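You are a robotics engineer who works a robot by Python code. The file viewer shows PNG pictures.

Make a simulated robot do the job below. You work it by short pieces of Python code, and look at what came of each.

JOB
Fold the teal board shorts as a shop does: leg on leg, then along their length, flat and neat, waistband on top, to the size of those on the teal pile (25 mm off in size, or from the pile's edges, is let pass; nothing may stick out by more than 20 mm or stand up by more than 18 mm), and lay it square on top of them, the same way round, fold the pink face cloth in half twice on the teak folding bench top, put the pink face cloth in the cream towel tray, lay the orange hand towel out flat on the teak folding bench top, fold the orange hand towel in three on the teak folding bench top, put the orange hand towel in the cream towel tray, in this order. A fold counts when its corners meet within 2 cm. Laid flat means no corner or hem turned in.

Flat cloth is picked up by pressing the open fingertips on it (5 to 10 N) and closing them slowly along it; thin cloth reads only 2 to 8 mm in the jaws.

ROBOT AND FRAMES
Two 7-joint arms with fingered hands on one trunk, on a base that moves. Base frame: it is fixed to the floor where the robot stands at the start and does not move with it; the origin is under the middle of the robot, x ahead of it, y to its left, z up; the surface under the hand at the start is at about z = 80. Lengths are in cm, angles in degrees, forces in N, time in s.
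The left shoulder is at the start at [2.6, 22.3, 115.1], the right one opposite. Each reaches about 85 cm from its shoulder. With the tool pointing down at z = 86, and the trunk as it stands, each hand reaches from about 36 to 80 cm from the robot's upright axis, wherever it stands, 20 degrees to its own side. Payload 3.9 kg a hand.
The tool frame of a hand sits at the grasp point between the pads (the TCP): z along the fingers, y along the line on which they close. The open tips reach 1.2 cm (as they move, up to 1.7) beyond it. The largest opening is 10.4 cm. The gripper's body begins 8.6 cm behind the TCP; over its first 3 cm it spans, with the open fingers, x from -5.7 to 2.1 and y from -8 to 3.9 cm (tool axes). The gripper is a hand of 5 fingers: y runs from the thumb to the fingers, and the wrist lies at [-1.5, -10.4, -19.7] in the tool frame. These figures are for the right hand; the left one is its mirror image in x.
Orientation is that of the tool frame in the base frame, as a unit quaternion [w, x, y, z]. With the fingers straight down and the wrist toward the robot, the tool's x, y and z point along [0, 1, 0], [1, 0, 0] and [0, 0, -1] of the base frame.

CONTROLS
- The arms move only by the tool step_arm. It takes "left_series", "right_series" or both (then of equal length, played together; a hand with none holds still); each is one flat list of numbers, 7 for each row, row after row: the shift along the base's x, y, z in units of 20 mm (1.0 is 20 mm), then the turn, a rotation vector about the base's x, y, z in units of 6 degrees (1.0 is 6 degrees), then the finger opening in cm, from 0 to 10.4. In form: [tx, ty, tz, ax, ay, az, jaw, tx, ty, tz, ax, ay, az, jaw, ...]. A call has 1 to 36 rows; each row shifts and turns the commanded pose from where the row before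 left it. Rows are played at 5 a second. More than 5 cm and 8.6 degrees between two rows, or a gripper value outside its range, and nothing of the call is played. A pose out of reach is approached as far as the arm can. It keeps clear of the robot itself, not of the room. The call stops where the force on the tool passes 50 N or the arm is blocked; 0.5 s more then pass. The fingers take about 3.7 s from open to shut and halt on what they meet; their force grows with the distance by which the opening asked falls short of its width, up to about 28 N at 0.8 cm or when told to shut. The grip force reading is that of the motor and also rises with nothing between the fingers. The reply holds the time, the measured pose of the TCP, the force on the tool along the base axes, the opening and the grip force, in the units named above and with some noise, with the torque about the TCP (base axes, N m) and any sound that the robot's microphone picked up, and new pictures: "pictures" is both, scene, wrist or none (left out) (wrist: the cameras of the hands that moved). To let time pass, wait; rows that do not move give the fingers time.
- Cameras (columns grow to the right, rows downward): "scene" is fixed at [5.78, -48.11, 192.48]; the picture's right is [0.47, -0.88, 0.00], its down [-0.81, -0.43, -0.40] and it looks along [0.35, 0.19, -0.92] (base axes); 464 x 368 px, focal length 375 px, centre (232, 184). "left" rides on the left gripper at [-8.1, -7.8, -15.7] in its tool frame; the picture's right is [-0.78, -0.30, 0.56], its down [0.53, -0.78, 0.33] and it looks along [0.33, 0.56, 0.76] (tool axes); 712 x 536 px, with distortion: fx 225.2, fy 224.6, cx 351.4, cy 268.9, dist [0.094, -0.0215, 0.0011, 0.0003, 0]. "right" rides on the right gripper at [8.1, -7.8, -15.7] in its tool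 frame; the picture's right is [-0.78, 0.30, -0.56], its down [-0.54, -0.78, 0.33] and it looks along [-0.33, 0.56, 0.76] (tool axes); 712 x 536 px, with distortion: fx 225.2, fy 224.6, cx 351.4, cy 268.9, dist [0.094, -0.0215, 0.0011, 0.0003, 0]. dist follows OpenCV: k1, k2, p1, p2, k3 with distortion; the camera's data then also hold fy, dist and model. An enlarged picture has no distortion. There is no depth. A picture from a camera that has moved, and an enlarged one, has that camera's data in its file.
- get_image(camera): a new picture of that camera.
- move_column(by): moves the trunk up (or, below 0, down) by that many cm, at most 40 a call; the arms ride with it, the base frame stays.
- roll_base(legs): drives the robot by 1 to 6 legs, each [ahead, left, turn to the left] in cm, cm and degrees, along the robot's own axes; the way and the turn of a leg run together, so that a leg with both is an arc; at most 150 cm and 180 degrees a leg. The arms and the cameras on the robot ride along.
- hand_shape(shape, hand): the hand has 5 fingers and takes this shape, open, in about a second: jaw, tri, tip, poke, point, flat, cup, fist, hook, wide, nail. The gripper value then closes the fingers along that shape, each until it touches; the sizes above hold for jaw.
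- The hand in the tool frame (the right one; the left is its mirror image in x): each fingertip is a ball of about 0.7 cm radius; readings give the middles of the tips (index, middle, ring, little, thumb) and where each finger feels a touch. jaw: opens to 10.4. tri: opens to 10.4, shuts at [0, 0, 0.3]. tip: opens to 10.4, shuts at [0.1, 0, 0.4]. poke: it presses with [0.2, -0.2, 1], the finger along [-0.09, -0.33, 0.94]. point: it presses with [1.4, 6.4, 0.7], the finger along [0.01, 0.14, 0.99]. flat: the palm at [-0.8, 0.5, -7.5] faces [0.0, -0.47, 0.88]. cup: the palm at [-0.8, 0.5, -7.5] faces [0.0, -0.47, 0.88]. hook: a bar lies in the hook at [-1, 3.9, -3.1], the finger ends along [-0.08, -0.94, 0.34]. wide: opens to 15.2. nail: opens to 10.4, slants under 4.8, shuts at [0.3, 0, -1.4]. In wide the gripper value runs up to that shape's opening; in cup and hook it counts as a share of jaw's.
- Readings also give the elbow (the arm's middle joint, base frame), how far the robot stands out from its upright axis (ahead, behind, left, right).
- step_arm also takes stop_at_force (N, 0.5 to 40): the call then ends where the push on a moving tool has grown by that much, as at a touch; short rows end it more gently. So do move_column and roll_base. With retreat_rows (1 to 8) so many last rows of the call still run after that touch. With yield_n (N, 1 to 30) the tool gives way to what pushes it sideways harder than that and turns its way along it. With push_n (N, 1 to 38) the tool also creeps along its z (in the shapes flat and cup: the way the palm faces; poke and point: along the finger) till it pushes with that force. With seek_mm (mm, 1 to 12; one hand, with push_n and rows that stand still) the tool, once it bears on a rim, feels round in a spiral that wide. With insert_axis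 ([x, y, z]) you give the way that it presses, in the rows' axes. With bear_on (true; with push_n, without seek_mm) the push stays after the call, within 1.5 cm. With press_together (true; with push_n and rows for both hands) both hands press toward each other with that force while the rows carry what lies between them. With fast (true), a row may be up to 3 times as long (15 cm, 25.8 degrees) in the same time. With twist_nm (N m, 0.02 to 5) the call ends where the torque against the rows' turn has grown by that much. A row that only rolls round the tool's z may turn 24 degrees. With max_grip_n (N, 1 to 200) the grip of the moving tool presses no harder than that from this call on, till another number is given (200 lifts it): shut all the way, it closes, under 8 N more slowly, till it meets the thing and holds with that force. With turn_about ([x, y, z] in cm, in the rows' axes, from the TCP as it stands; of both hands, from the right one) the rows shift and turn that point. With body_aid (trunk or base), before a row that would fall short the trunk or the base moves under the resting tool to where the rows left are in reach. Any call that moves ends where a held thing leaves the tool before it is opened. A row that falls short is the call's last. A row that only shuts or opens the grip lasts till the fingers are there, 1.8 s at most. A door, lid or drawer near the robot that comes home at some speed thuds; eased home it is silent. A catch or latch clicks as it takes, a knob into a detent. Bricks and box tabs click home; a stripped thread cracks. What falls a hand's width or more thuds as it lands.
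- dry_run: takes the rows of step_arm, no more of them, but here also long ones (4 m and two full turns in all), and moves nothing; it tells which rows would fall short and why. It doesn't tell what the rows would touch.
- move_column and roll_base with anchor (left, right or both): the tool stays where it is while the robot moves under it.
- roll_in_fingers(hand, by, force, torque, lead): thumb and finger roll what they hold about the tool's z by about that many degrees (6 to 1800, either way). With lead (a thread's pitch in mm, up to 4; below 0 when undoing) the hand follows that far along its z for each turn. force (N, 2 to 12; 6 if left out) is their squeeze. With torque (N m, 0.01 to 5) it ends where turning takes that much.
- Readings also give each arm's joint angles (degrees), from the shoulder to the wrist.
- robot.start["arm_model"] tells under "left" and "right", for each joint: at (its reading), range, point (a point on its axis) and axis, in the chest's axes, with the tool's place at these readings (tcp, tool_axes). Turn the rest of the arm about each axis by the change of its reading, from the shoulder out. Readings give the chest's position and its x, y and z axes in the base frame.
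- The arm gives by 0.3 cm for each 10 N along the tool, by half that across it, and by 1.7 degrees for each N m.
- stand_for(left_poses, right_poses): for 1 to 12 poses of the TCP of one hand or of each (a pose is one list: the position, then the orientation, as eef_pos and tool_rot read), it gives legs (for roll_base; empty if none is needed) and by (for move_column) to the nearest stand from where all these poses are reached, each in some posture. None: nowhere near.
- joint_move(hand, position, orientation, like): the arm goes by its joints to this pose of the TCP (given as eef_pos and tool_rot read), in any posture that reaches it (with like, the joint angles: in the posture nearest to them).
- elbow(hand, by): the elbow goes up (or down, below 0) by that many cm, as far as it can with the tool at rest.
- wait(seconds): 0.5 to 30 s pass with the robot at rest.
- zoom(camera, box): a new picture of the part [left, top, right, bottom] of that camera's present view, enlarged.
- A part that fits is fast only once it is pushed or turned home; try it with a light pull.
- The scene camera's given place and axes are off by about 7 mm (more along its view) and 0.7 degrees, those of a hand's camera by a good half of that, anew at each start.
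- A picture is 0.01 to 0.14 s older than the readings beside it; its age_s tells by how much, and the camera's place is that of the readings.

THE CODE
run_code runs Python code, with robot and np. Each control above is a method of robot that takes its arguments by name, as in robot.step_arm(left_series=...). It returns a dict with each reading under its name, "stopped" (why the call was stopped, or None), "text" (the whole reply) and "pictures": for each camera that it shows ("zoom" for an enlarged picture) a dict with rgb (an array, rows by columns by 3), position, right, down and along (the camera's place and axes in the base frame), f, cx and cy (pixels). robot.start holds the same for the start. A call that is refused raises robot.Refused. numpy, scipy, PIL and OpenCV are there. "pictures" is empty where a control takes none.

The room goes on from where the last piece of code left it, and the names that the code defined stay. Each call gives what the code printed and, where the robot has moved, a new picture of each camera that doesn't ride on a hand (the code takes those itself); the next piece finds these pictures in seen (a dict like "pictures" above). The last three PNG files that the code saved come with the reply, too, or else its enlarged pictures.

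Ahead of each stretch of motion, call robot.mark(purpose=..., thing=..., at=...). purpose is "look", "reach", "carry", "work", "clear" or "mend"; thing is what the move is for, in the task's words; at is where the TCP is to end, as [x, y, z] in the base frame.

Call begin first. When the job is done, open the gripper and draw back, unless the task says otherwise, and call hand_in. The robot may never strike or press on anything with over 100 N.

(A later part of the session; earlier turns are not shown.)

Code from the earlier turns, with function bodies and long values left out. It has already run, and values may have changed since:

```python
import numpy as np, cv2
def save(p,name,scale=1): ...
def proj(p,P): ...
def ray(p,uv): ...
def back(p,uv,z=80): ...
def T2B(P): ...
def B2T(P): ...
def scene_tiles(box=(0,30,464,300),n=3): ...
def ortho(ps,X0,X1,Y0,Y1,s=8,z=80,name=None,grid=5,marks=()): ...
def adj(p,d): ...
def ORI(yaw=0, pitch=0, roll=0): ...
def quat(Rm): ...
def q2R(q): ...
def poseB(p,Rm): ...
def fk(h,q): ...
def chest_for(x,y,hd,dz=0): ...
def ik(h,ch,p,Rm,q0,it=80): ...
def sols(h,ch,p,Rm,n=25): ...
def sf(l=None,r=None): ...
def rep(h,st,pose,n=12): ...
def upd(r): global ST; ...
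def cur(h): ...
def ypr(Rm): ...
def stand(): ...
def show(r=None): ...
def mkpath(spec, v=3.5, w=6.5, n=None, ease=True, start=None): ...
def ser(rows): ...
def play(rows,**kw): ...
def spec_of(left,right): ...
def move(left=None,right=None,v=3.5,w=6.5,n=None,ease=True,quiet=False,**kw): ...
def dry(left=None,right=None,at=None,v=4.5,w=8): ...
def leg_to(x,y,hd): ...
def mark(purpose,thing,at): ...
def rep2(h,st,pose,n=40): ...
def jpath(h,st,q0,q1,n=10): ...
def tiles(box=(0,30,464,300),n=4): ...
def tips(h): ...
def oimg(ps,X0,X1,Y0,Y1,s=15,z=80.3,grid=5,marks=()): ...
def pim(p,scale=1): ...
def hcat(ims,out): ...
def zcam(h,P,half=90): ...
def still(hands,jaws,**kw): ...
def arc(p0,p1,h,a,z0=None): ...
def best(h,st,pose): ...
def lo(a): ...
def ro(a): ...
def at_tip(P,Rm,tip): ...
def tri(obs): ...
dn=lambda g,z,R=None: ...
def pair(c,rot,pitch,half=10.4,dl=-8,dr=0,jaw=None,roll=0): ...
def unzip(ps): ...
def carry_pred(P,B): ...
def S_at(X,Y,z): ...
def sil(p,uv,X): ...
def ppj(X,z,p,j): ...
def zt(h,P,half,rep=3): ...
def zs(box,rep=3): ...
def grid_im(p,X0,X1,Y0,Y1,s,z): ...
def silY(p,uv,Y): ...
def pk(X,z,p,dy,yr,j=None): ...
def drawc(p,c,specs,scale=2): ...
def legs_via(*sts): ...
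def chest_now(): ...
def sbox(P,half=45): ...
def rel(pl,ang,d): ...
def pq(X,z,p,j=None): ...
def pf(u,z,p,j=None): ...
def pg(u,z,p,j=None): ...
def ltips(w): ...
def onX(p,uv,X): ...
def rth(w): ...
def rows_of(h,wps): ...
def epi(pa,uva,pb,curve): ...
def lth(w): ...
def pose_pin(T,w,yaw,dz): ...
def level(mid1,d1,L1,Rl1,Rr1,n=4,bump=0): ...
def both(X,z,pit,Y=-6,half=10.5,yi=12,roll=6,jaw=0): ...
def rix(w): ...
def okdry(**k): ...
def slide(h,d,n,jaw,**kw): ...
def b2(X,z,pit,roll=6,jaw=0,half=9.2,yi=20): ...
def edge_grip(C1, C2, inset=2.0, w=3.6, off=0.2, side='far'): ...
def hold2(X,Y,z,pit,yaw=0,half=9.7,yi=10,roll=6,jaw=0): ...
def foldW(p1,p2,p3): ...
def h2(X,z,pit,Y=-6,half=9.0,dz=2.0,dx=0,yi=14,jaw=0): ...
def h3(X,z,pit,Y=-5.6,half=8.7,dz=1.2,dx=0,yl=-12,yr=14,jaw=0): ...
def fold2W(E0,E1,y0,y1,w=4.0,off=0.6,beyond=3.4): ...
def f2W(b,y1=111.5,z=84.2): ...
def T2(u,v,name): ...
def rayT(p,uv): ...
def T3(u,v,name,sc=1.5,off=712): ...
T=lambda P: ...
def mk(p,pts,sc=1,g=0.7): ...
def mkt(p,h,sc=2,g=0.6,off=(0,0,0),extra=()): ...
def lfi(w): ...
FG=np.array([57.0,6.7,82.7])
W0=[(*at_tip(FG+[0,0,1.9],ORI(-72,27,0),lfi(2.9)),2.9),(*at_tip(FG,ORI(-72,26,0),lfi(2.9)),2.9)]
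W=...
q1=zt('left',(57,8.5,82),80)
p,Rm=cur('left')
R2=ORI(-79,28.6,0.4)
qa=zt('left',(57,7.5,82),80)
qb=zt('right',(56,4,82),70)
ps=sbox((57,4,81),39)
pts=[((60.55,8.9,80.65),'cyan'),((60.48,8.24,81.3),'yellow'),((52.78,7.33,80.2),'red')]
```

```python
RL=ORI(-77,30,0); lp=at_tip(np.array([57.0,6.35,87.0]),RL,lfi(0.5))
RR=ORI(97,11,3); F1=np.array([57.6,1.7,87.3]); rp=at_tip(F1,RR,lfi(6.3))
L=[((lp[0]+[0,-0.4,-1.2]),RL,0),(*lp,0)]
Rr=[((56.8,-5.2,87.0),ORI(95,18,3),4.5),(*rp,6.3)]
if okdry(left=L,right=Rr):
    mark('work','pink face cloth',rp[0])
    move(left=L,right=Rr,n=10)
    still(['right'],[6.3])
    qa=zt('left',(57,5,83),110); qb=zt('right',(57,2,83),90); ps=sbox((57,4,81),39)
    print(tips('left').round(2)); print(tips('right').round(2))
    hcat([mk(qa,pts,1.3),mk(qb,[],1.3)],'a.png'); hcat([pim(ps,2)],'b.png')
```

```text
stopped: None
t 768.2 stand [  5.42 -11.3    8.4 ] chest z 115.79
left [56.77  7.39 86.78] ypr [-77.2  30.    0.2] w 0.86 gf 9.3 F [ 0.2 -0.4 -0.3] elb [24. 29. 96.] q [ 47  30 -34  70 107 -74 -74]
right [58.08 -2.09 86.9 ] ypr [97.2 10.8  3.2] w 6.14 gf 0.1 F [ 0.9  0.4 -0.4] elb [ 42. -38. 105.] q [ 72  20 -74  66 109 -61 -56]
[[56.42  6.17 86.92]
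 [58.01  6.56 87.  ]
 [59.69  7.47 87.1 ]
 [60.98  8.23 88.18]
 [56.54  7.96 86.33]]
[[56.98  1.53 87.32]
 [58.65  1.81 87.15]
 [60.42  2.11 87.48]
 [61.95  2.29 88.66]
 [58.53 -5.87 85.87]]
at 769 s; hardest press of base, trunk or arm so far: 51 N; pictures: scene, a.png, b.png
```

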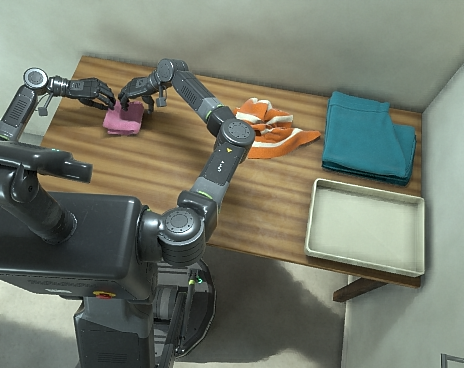

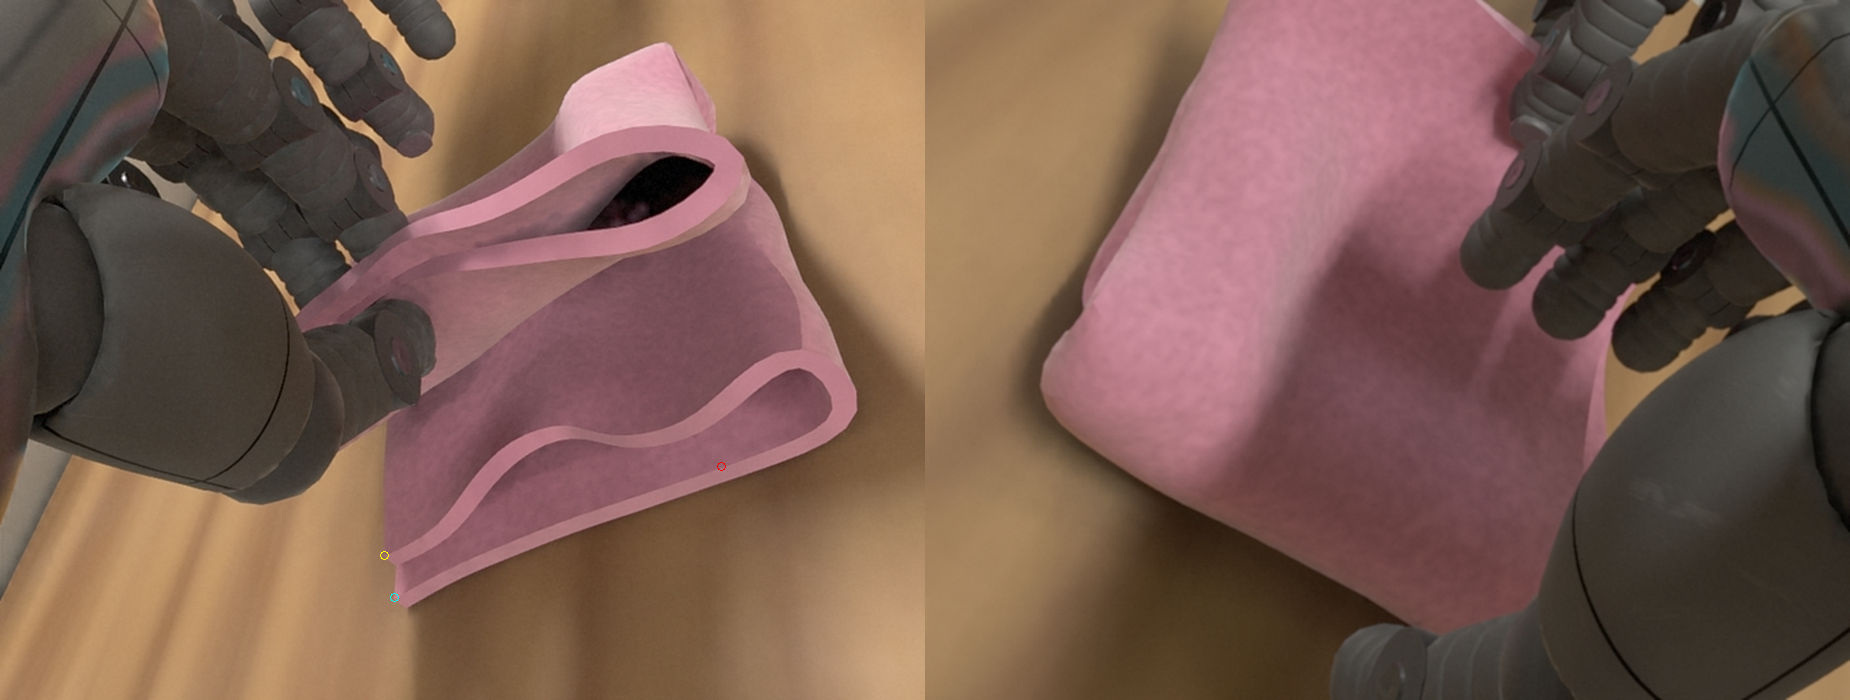

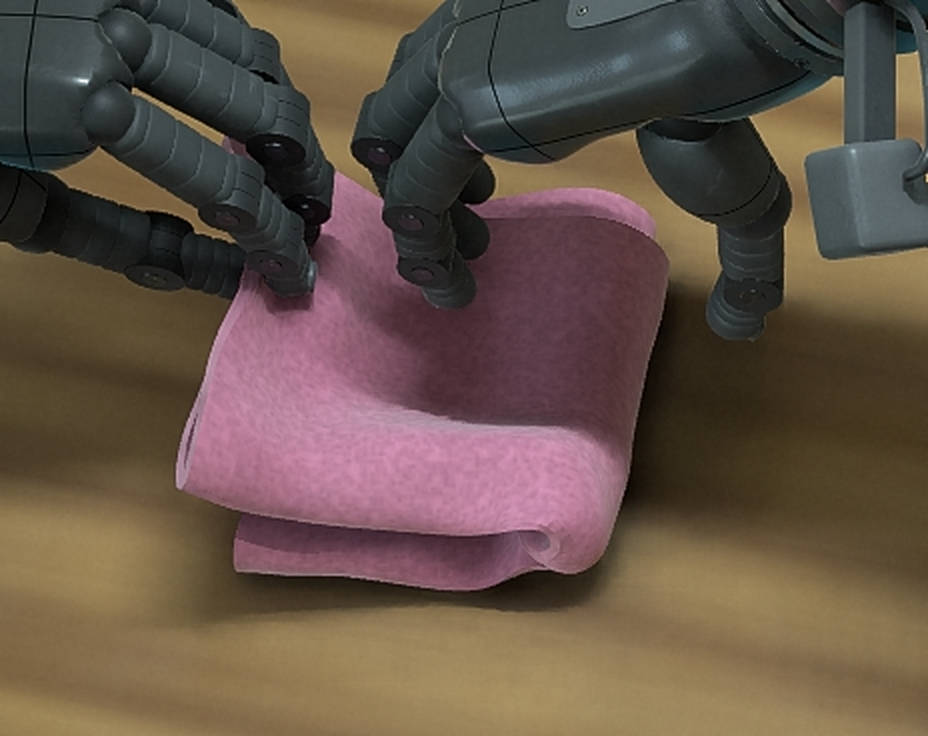

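```python
def atX(p,uv,X):
    o=B2T(p['position']); d=B2T(ray(p,uv)[0]); return (o+d*(X-o[0])/d[0]).round(2)
for uv in [(335,170),(378,195),(482,219),(540,217),(600,219),(640,228),(662,247)]:
    print(uv,atX(ps,np.array(uv)/2,60.3),atX(ps,np.array(uv)/2,60.9))
print('B',[atX(ps,np.array(uv)/2,61.6) for uv in [(490,202),(540,190),(590,187),(630,198),(655,222)]])
# belly silhouette seen from the left camera
for uv in [(345,447),(400,408),(430,385),(480,350),(540,305),(600,265)]:
    print(uv,[atX(qa,np.array(uv)/1.3,X) for X in (55,58,61)])
qf=zt('right',(60,2,83),70); qg=zt('left',(60,3,83),50); hcat([mk(qf,[],1.3,.6),mk(qg,[],1.3,.6)],'a.png')
```

```text
(335, 170) [60.3   5.74 87.03] [60.9   6.22 86.09]
(378, 195) [60.3   4.71 86.13] [60.9   5.18 85.19]
(482, 219) [60.3   1.68 85.85] [60.9   2.12 84.91]
(540, 217) [60.3  -0.21 86.49] [60.9   0.21 85.55]
(600, 219) [60.3  -2.09 86.94] [60.9  -1.69 86.  ]
(640, 228) [60.3  -3.25 86.84] [60.9  -2.86 85.9 ]
(662, 247) [60.3  -3.73 86.07] [60.9  -3.34 85.12]
B [array([61.6 ,  2.14, 84.77]), array([61.6 ,  0.36, 85.85]), array([61.6 , -1.28, 86.46]), array([61.6 , -2.42, 86.26]), array([61.6 , -2.94, 85.26])]
(345, 447) [array([55.  , 11.43, 88.13]), array([58.  ,  8.77, 85.45]), array([61.  ,  6.11, 82.78])]
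(400, 408) [array([55.  , 10.03, 87.16]), array([58.  ,  6.93, 84.17]), array([61.  ,  3.83, 81.18])]
(430, 385) [array([55.  ,  9.12, 86.55]), array([58.  ,  5.72, 83.36]), array([61.  ,  2.32, 80.18])]
(480, 350) [array([55.  ,  7.4 , 85.34]), array([58.  ,  3.45, 81.77]), array([61.  , -0.49, 78.2 ])]
(540, 305) [array([55.  ,  4.71, 83.51]), array([58.  , -0.1 , 79.36]), array([61.  , -4.91, 75.2 ])]
(600, 265) [array([55.  ,  1.26, 81.05]), array([58.  , -4.65, 76.11]), array([ 61.  , -10.56,  71.17])]
at 769 s; hardest press of base, trunk or arm so far: 51 N; pictures: a.png
```

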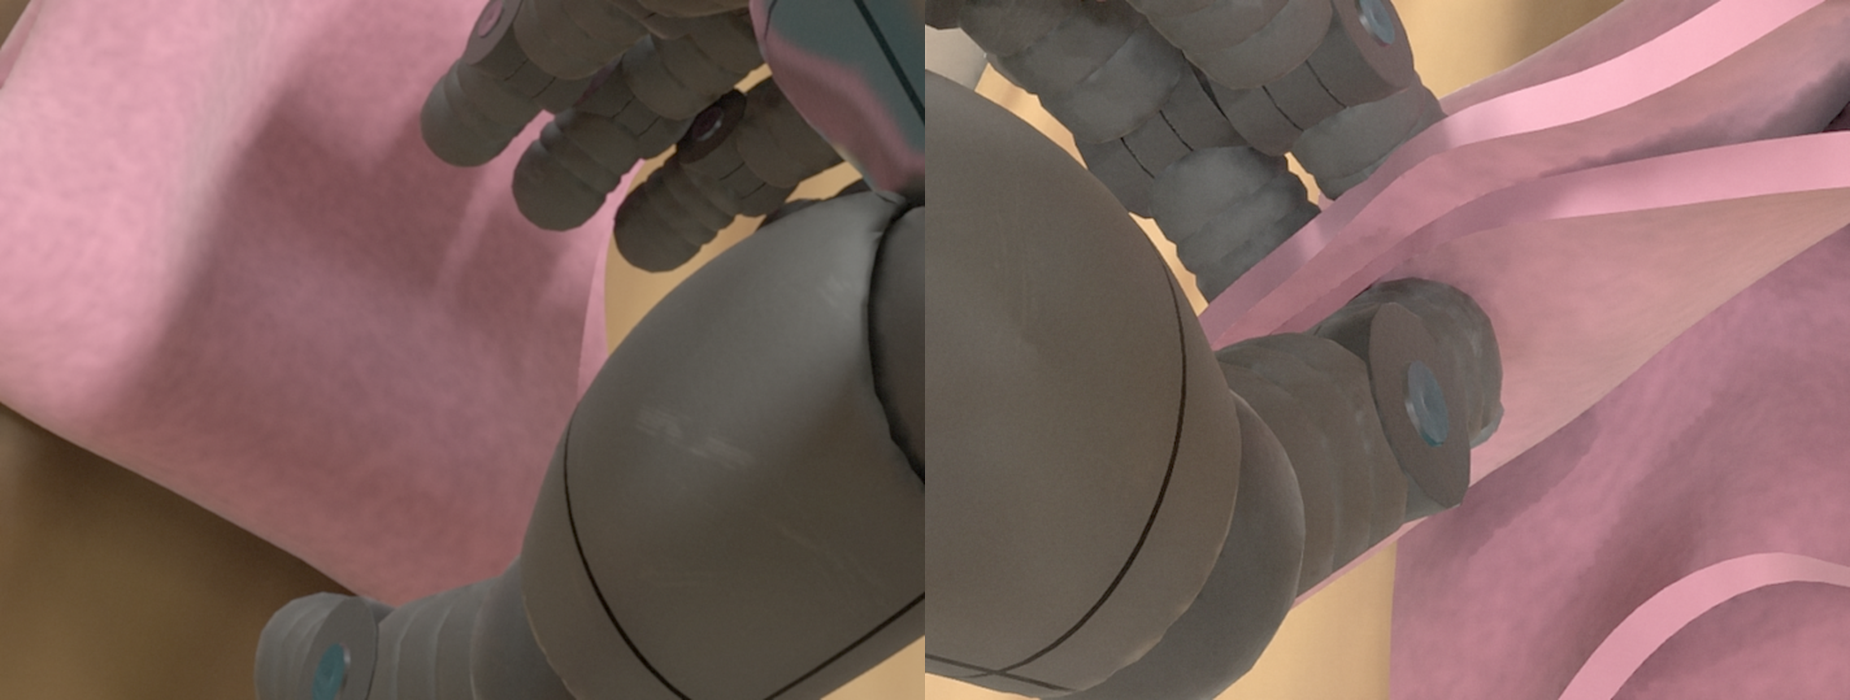

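```python
Fs=[(57.7,1.0,84.6),(57.8,-0.2,83.9),(57.9,-1.2,83.3)]
Gs=[(57.0,6.3,87.2),(57.05,5.2,86.7),(57.1,4.4,86.1)]
Rr=[(*at_tip(np.array(f),RR,lfi(6.3)),6.3) for f in Fs]; L=[(*at_tip(np.array(g),RL,lfi(0.5)),0) for g in Gs]
mark('work','pink face cloth',Rr[-1][0])
move(left=L,right=Rr,v=0.6)
qa=zt('left',(57,4,83),110); qb=zt('right',(57,1,83),90); ps=sbox((57,4,81),39)
print(tips('left').round(2)); print(tips('right').round(2))
hcat([mk(qa,pts,1.3),mk(qb,[],1.3)],'a.png'); hcat([pim(ps,2)],'b.png')
```

```text
stopped: None
t 771.1 stand [  5.42 -11.3    8.4 ] chest z 115.81
left [56.89  5.36 85.91] ypr [-77.1  30.    0.2] w 0.86 gf 8.6 F [ 0.  -0.2  0. ] elb [24. 28. 95.] q [ 47  28 -35  70 105 -72 -73]
right [58.34 -5.02 82.97] ypr [97.1 11.4  2.6] w 6.18 gf 0.1 F [1.6 0.8 1. ] elb [ 41. -40. 103.] q [ 68  23 -74  65 110 -60 -62]
[[56.55  4.17 86.05]
 [58.14  4.56 86.13]
 [59.82  5.48 86.23]
 [61.11  6.23 87.31]
 [56.67  5.96 85.46]]
[[57.23 -1.23 83.42]
 [58.92 -0.94 83.22]
 [60.68 -0.8  83.61]
 [62.21 -0.64 84.8 ]
 [58.78 -8.75 81.9 ]]
at 771 s; hardest press of base, trunk or arm so far: 51 N; pictures: scene, a.png, b.png
```

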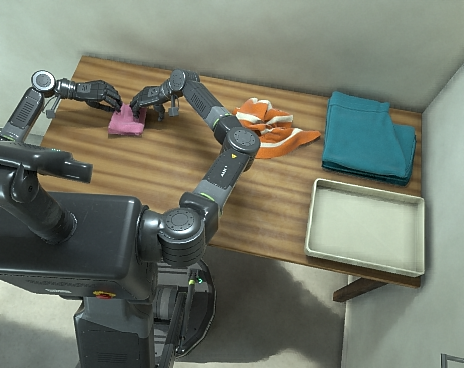

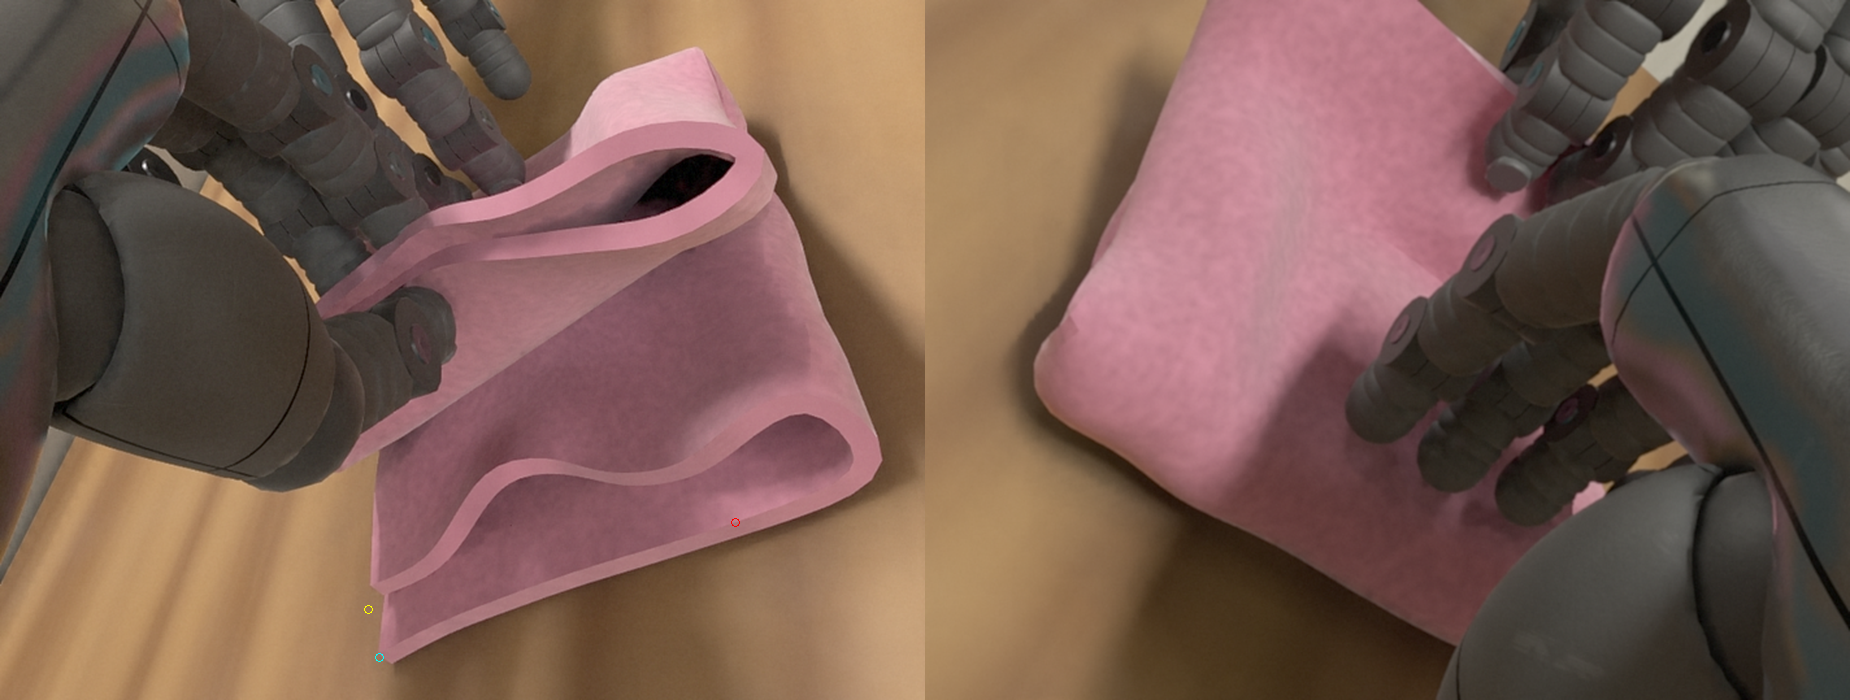

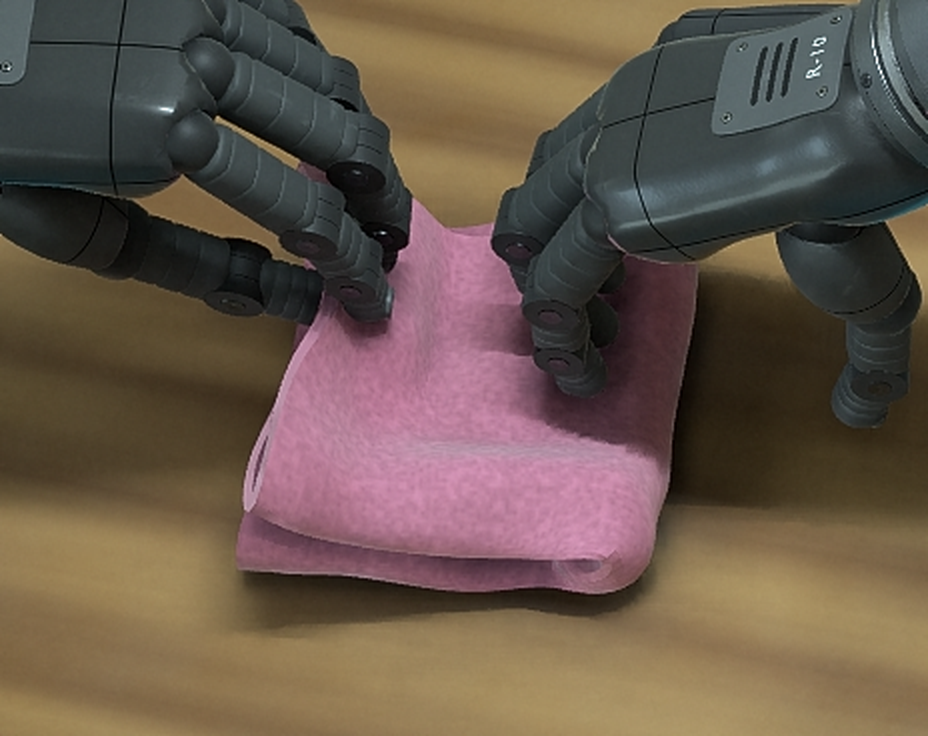

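```python
Rr=[(*at_tip(np.array((57.9,-1.2,82.85)),RR,lfi(6.3)),6.3)]*2
L=[(*at_tip(np.array(g),RL,lfi(0.5)),0) for g in [(57.1,4.75,84.8),(57.1,4.95,83.1)]]
mark('work','pink face cloth',L[-1][0])
move(left=L,right=Rr,v=0.7,stop_at_force=6)
qa=zt('left',(57,6,82.5),90); qb=zt('right',(57,2,83),90); ps=sbox((57,4,81),39)
print(tips('left').round(2)); print(tips('right').round(2))
hcat([mk(qa,pts,1.3),mk(qb,[],1.3)],'a.png'); hcat([pim(ps,2)],'b.png')
```

```text
stopped: None
t 773.1 stand [  5.42 -11.3    8.4 ] chest z 115.81
left [56.84  6.   83.03] ypr [-77.2  30.    0.2] w 0.86 gf 8.4 F [-0.1  0.1  0.9] elb [24. 28. 95.] q [ 45  27 -35  66 105 -72 -78]
right [58.38 -4.92 82.63] ypr [97.1 11.3  3.3] w 6.5 gf 0.0 F [1.4 0.2 3. ] elb [ 41. -40. 103.] q [ 68  22 -74  64 110 -60 -63]
[[56.5   4.81 83.17]
 [58.09  5.2  83.25]
 [59.77  6.11 83.35]
 [61.06  6.86 84.43]
 [56.62  6.6  82.58]]
[[57.26 -1.12 82.96]
 [58.95 -0.84 82.86]
 [60.6  -0.81 83.23]
 [62.25 -0.52 84.41]
 [58.84 -8.83 81.57]]
at 773 s; hardest press of base, trunk or arm so far: 51 N; pictures: scene, a.png, b.png
```

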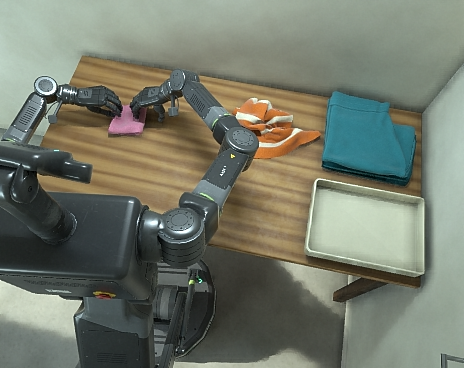

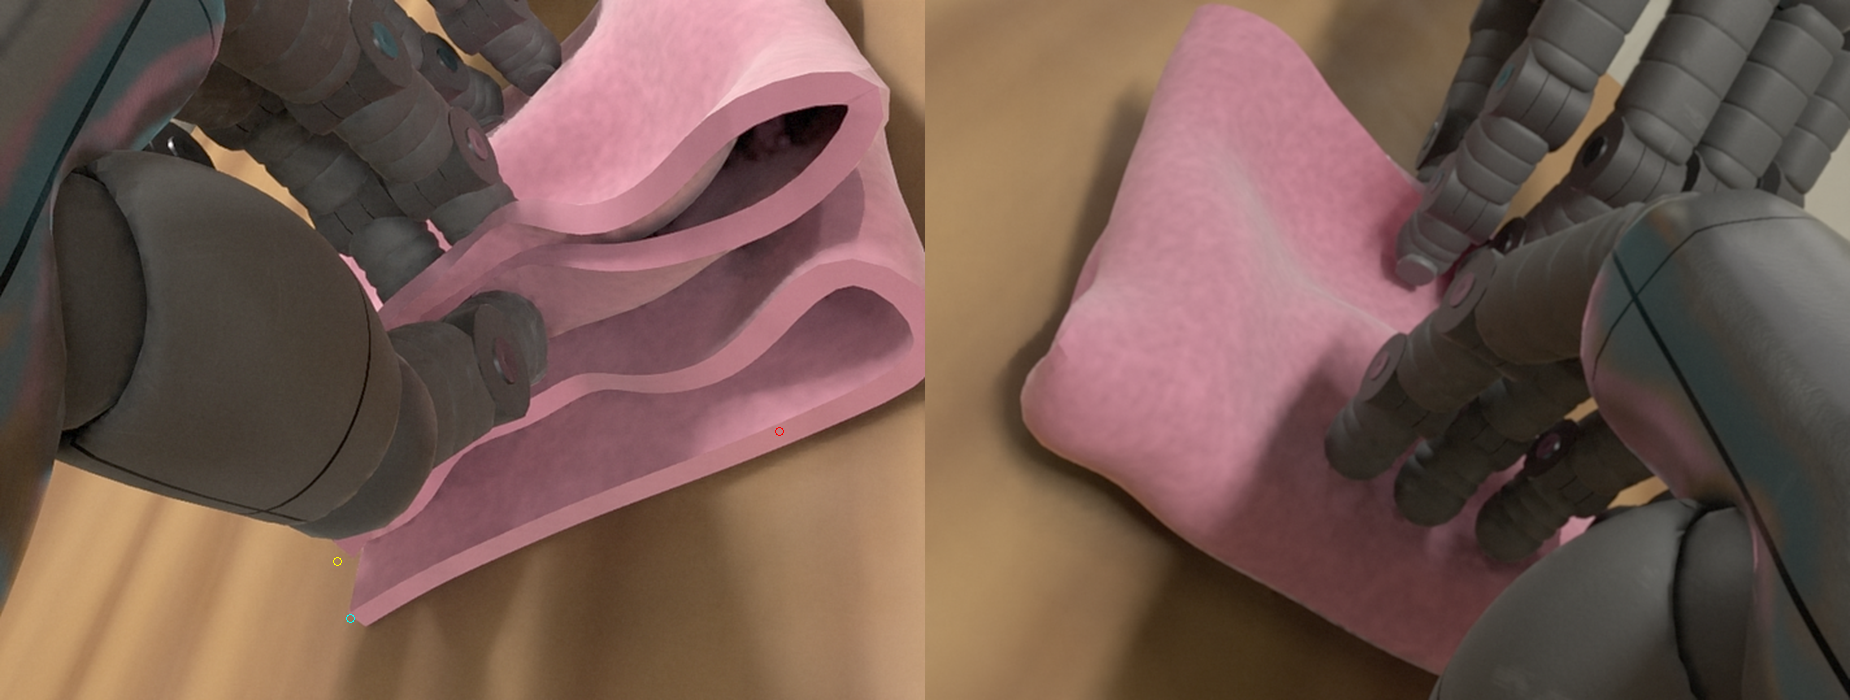

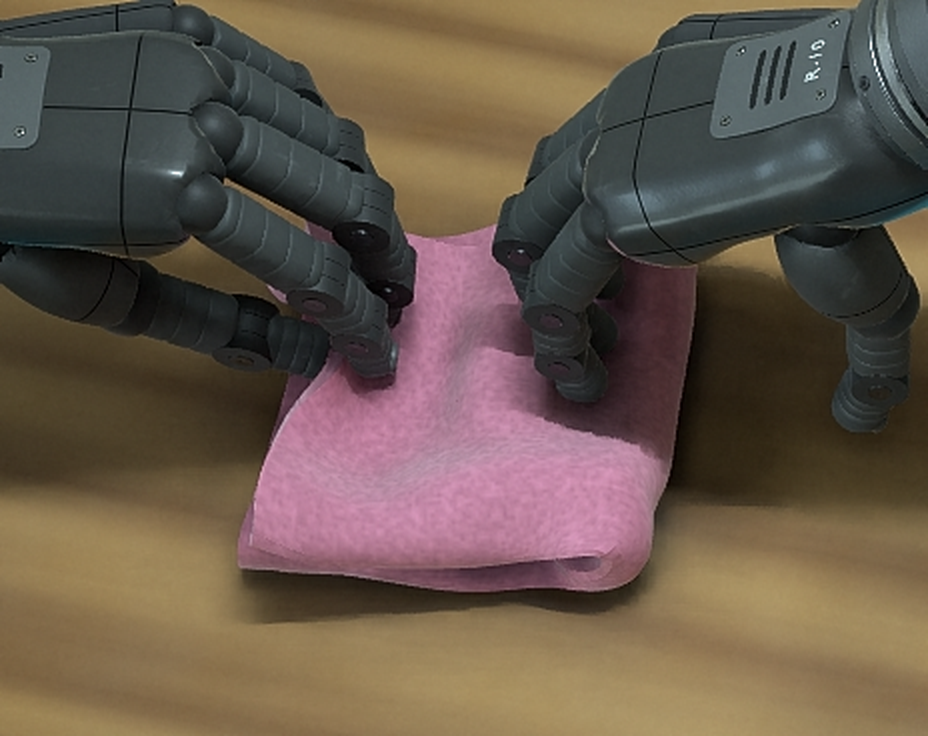

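```python
t=tips('left'); FG=(t[0]*0.65+t[1]*0.35)
L=[(*at_tip(FG+[0,0.05,-0.1],ORI(-77,22,0),lfi(1.8)),1.8),(*at_tip(FG+[0,0.1,-0.25],ORI(-77,14,0),lfi(3.0)),3.0),(*at_tip(FG+[0,0.1,-0.3],ORI(-77,11,0),lfi(4.2)),4.2)]
mark('clear','pink face cloth',L[-1][0])
move(left=L,n=9,ease=False); still(['left'],[4.2])
qa=zt('left',(57,6.5,82),90); qb=zt('right',(58,5,83),70); ps=sbox((57,4,81),39)
print(tips('left').round(2))
hcat([mk(qa,pts,1.3),pim(ps,2)],'a.png')
```

```text
stopped: None
t 775.5 stand [  5.42 -11.3    8.4 ] chest z 115.82
left [56.45  7.71 82.71] ypr [-76.5  11.1  -0.3] w 4.16 gf 0.0 F [ 0.3 -0.4  0.2] elb [25. 29. 98.] q [ 52  30 -45  72  92 -73 -63]
right [58.43 -4.92 82.61] ypr [97.2 11.1  3. ] w 6.27 gf 0.1 F [1.3 0.6 3. ] elb [ 41. -40. 103.] q [ 68  22 -74  64 110 -60 -63]
[[56.51  4.86 82.85]
 [58.15  5.28 82.81]
 [59.81  5.73 83.24]
 [61.18  6.1  84.49]
 [55.85 10.4  81.82]]
at 776 s; hardest press of base, trunk or arm so far: 51 N; pictures: scene, a.png
```

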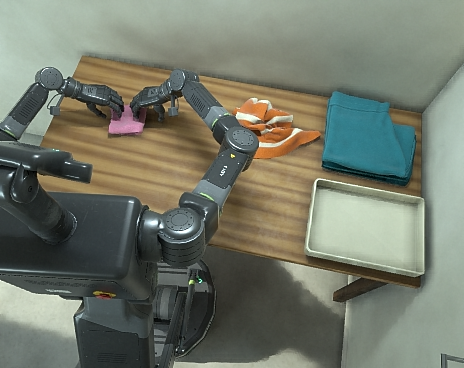

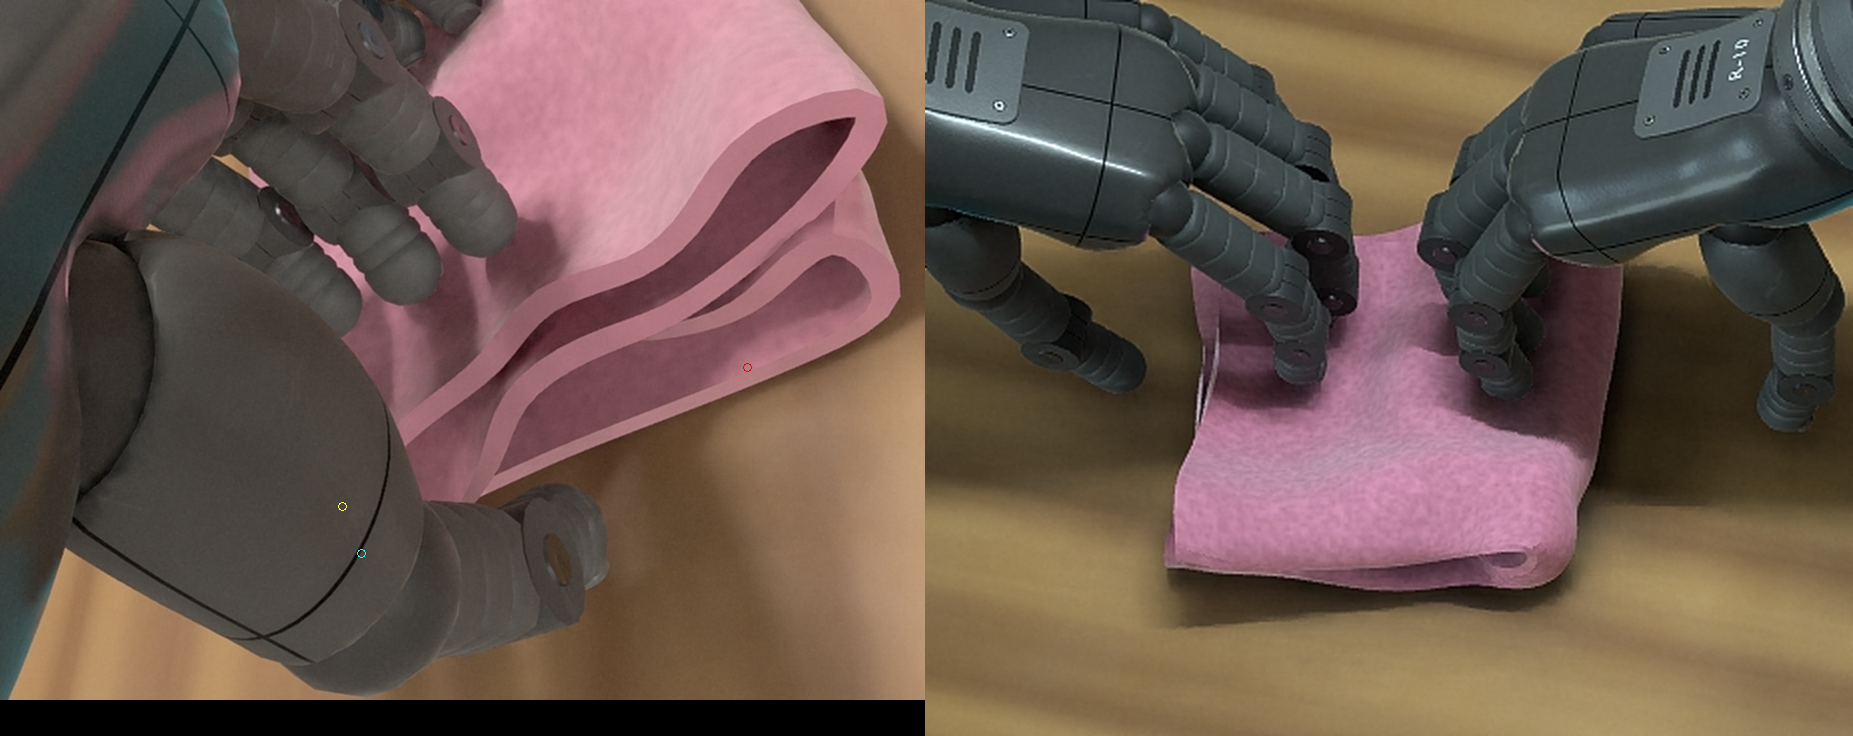

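```python
pl_,Rl_=cur('left'); pr_,Rr_=cur('right')
L=[(pl_+[0,0.1,2.6],Rl_,4.2),((55.5,13,87.3),ORI(-62,22,0),3.5),((54.5,18.6,86.7),ORI(-48,31,0),3)]
Rr=[(pr_+[0,0,2.6],Rr_,6.3),(pr_+[0,0,4.5],Rr_,6.3),(pr_+[0,-1,6],Rr_,6.3)]
mark('clear','pink face cloth',L[-1][0])
move(left=L,right=Rr,v=2)
qa=zt('left',(59.5,7.5,81.5),45); qa2=zt('left',(57,6,82),85); qb=zt('right',(60,7,82),50); ps=sbox((57,4,81),39)
hcat([mk(qa,pts,1.3),mk(qa2,pts,1.3)],'a.png'); hcat([pim(ps,2),mk(qb,[],1.3)],'b.png')
```

```text
stopped: None
t 778.5 stand [  5.42 -11.3    8.4 ] chest z 115.84
left [54.52 18.72 86.73] ypr [-48.2  30.6   0.4] w 2.85 gf 0.0 F [0.  0.  0.3] elb [13. 36. 96.] q [ 28  48 -24  90 104 -49 -58]
right [58.4  -5.88 88.43] ypr [97.2 10.8  3.2] w 6.3 gf 0.1 F [ 1.2  0.3 -0.1] elb [ 41. -41. 106.] q [ 72  26 -72  70 110 -64 -56]
at 779 s; hardest press of base, trunk or arm so far: 51 N; pictures: scene, a.png, b.png
```

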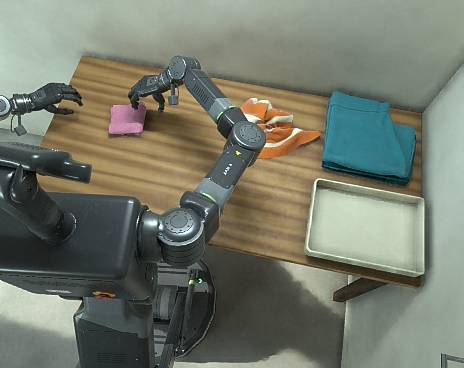

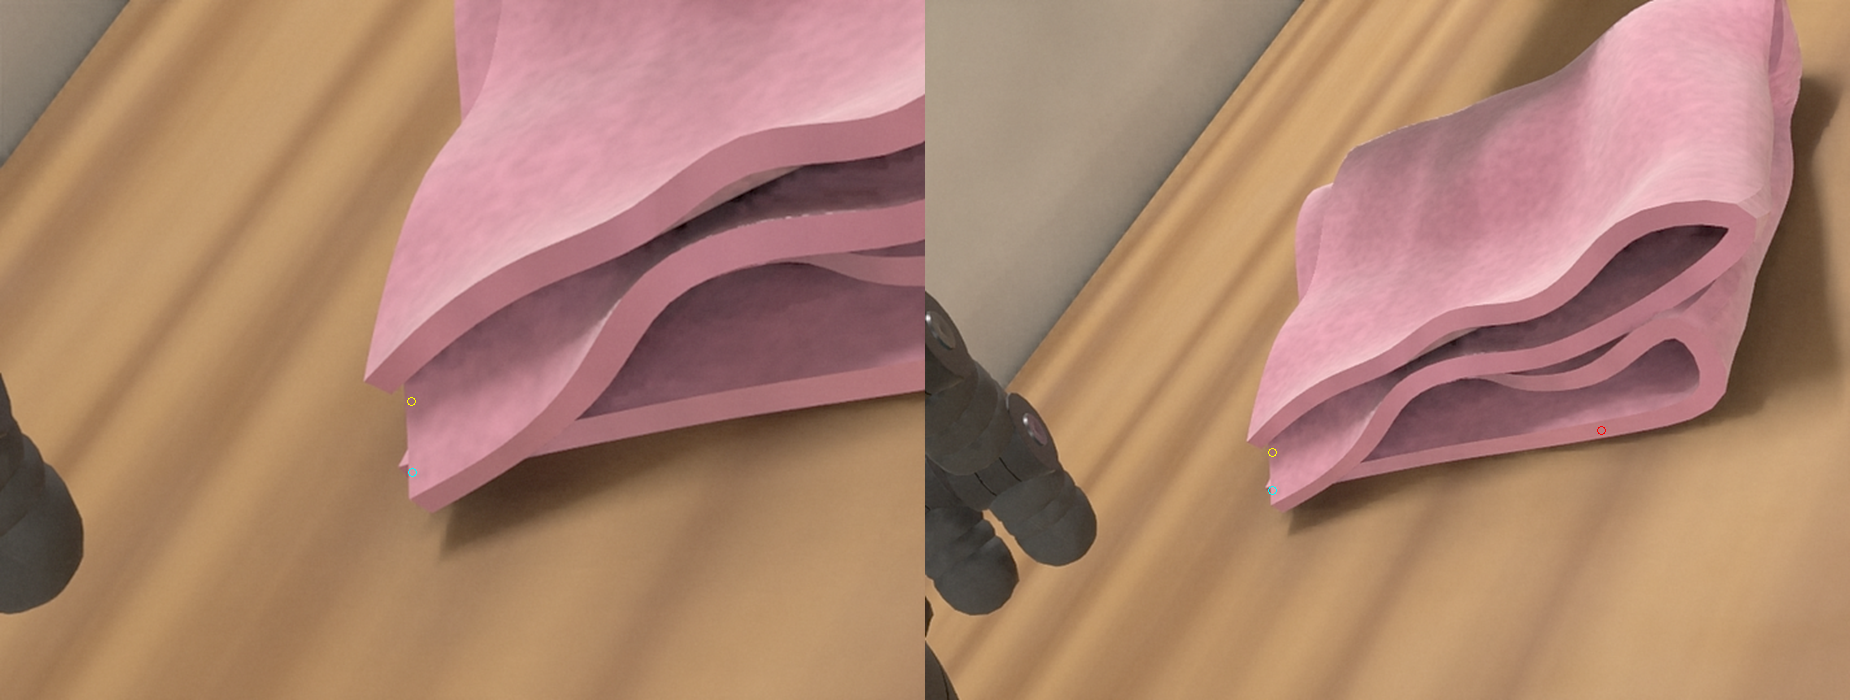

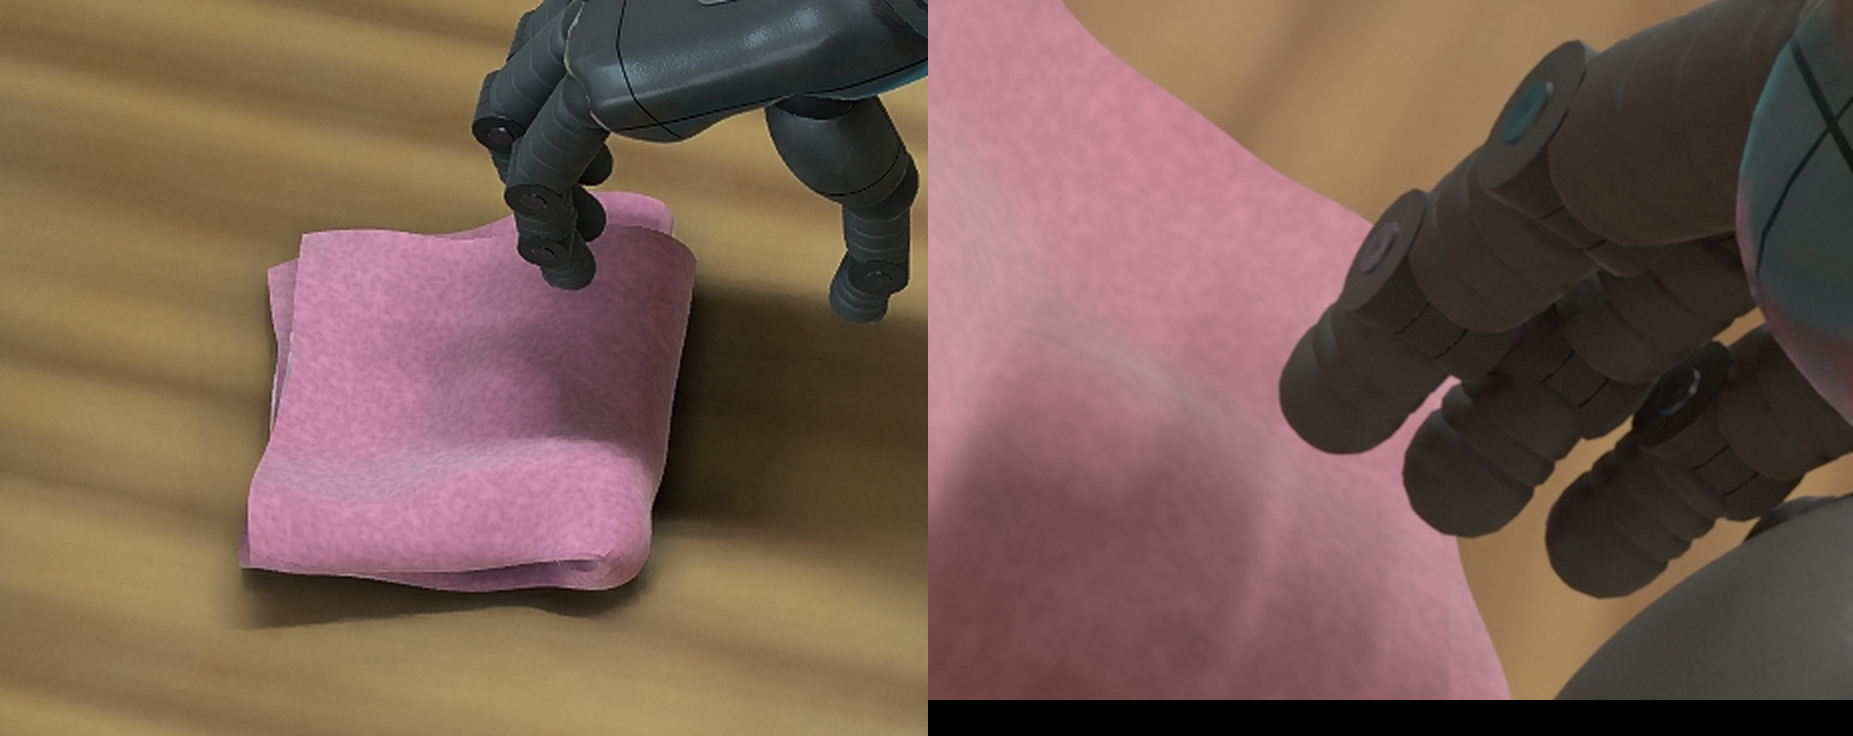

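```python
print('AR',tri([(qa,np.array([364,379])/1.3),(ps,np.array([302,235])/2)]))
print('BR',tri([(qa,np.array([410,498])/1.3),(ps,np.array([267,269])/2)]))
print('AL',B2T(back(qa,np.array([399,466])/1.3,80.65)))
# BR shadow tip as a check on its height
print('shadow',B2T(back(qa,np.array([439,558])/1.3,80.2)))
print('tubes',tri([(qa2,np.array([1762-925,215])/1.3),(ps,np.array([250,560])/2)]),tri([(qa2,np.array([1728-925,385])/1.3),(ps,np.array([241,568])/2)]))
```

```text
AR (array([60.94,  8.41, 81.98]), [9.6, 2.8])
BR (array([60.22,  9.57, 80.91]), [10.5, 2.9])
AL [[60.88  8.77 80.65]]
shadow [[59.74 10.01 80.2 ]]
tubes (array([49.22,  5.58, 83.33]), [11.4, 3.9]) (array([50.32,  7.02, 80.8 ]), [6.5, 2.3])
at 779 s; hardest press of base, trunk or arm so far: 51 N; pictures: none, as the robot has not moved
```

```python
RG=ORI(8,24,3); FG=np.array([54.6,3.6,83.0]); wj=5.0
hov=at_tip(FG+[0,0,4],RG,lfi(wj)); g=at_tip(FG,RG,lfi(wj))
print(g[0], g[0]+RG@rth(wj))
Rr=[((55,-3,90),ORI(55,16,3),5.5),(*hov,wj),(*g,wj)]
print(okdry(right=Rr))
Rr2=Rr+[((53,3,92),ORI(8,40,3),0),((50,-35,98),ORI(-35,45,0),0),((36,-74,96),ORI(-88,40,0),0),((34,-82,89),ORI(-90,32,0),0),((34,-78,82.5),ORI(-90,24,0),0)]
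dry(right=Rr2)
T_=tiles((280,150,464,300),3)
oimg(T_,15,52,-101,-60,s=22,z=87,grid=5).save('a.png'); oimg(T_,15,52,-101,-60,s=22,z=80.6,grid=5).save('b.png')
```

```text
[51.56  3.15 82.04] [48.69  2.77 80.44]
True
rows 22 every row is in reach
at 779 s; hardest press of base, trunk or arm so far: 51 N; pictures: scene, a.png, b.png
```

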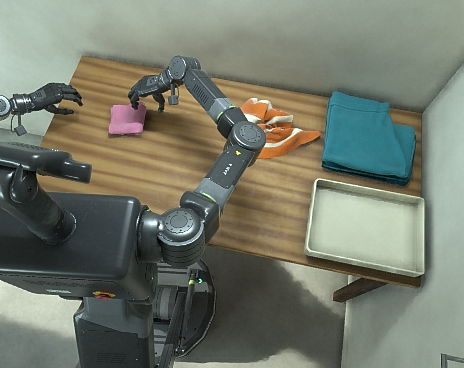

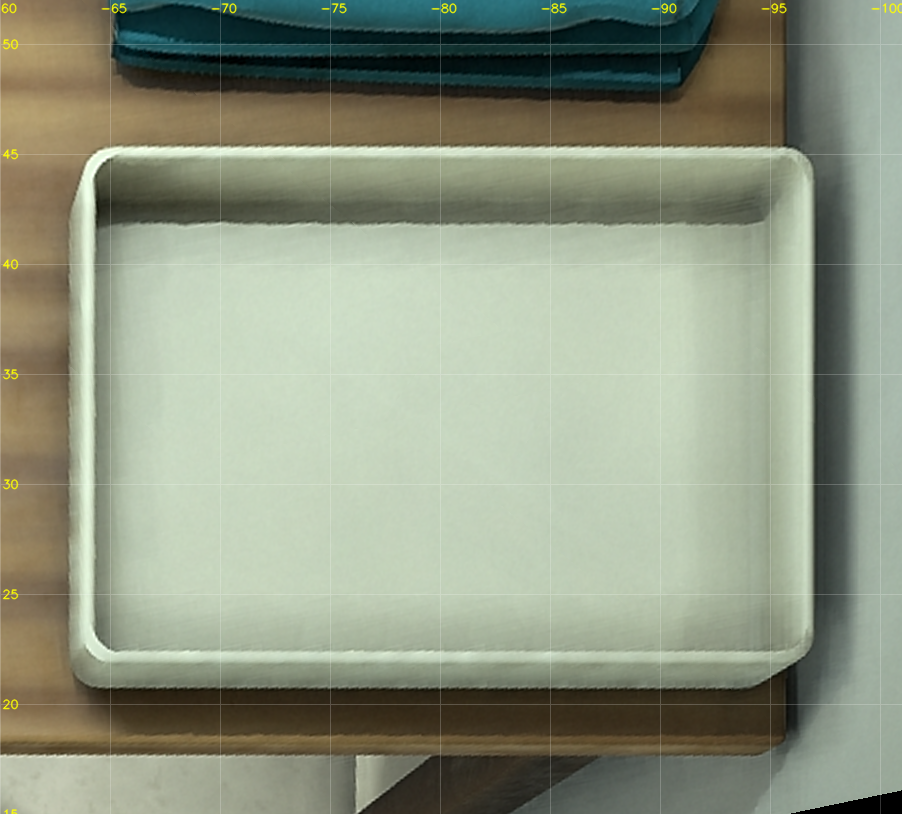

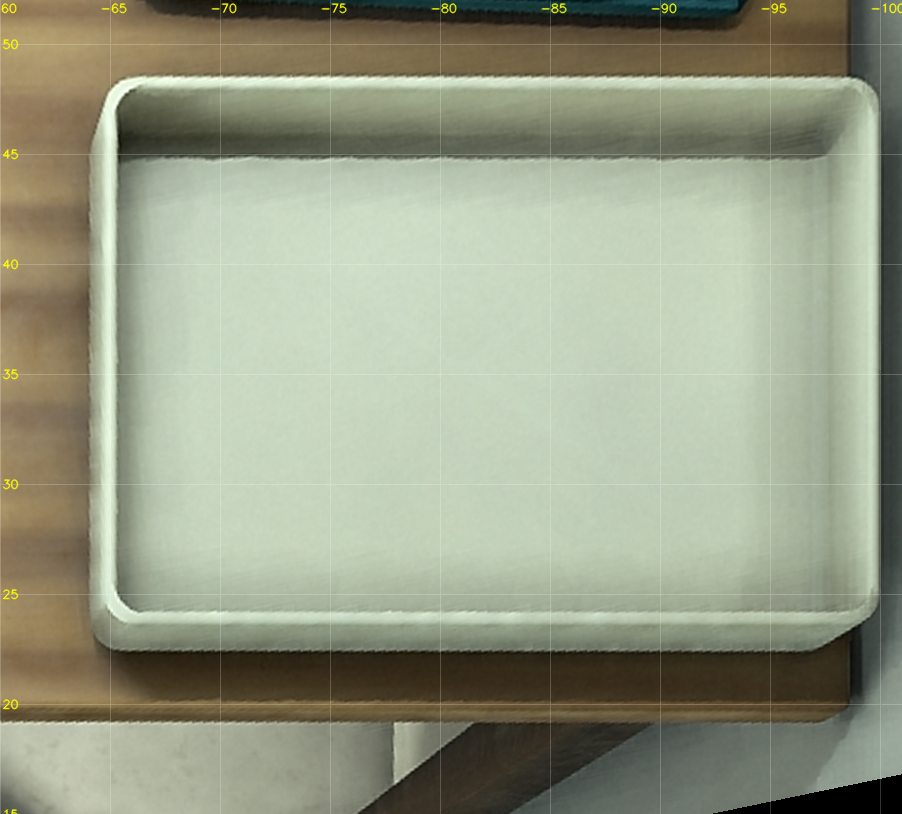

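```python
RG=ORI(8,21,3); FG=np.array([54.6,3.6,83.0]); wj=5.0
hov=at_tip(FG+[0,0,5.5],RG,lfi(wj))
mark('reach','pink face cloth',at_tip(FG,RG,lfi(wj))[0])
move(right=[((55,-3,90),ORI(55,16,3),5.5),(*hov,wj)],w=7)
qb=zt('right',(52,5,82),70); qb2=zt('right',(60,8,81.5),45); qa2=zt('left',(53,6,82),60)
print(tips('right').round(2))
hcat([mk(qb,[],1.3),mk(qa2,[],1.3)],'a.png'); hcat([mk(qb2,pts,1.3)],'b.png')
```

```text
stopped: None
t 782.0 stand [  5.42 -11.3    8.4 ] chest z 115.76
left [54.51 18.7  86.71] ypr [-48.2  30.6   0.2] w 2.85 gf 0.0 F [-0.1 -0.2  0.2] elb [13. 36. 96.] q [ 29  48 -24  90 104 -49 -58]
right [51.5   3.06 87.73] ypr [ 7.6 20.8  2.8] w 5.12 gf 0.0 F [ 1.4  1.1 -0.3] elb [ 38. -31.  97.] q [ 58   8 -80 105  -2 -96  82]
[[54.42  4.09 88.55]
 [54.84  2.44 88.48]
 [54.98  0.76 88.75]
 [54.96 -0.87 89.92]
 [48.39  2.68 86.23]]
at 782 s; hardest press of base, trunk or arm so far: 51 N; pictures: scene, a.png, b.png
```

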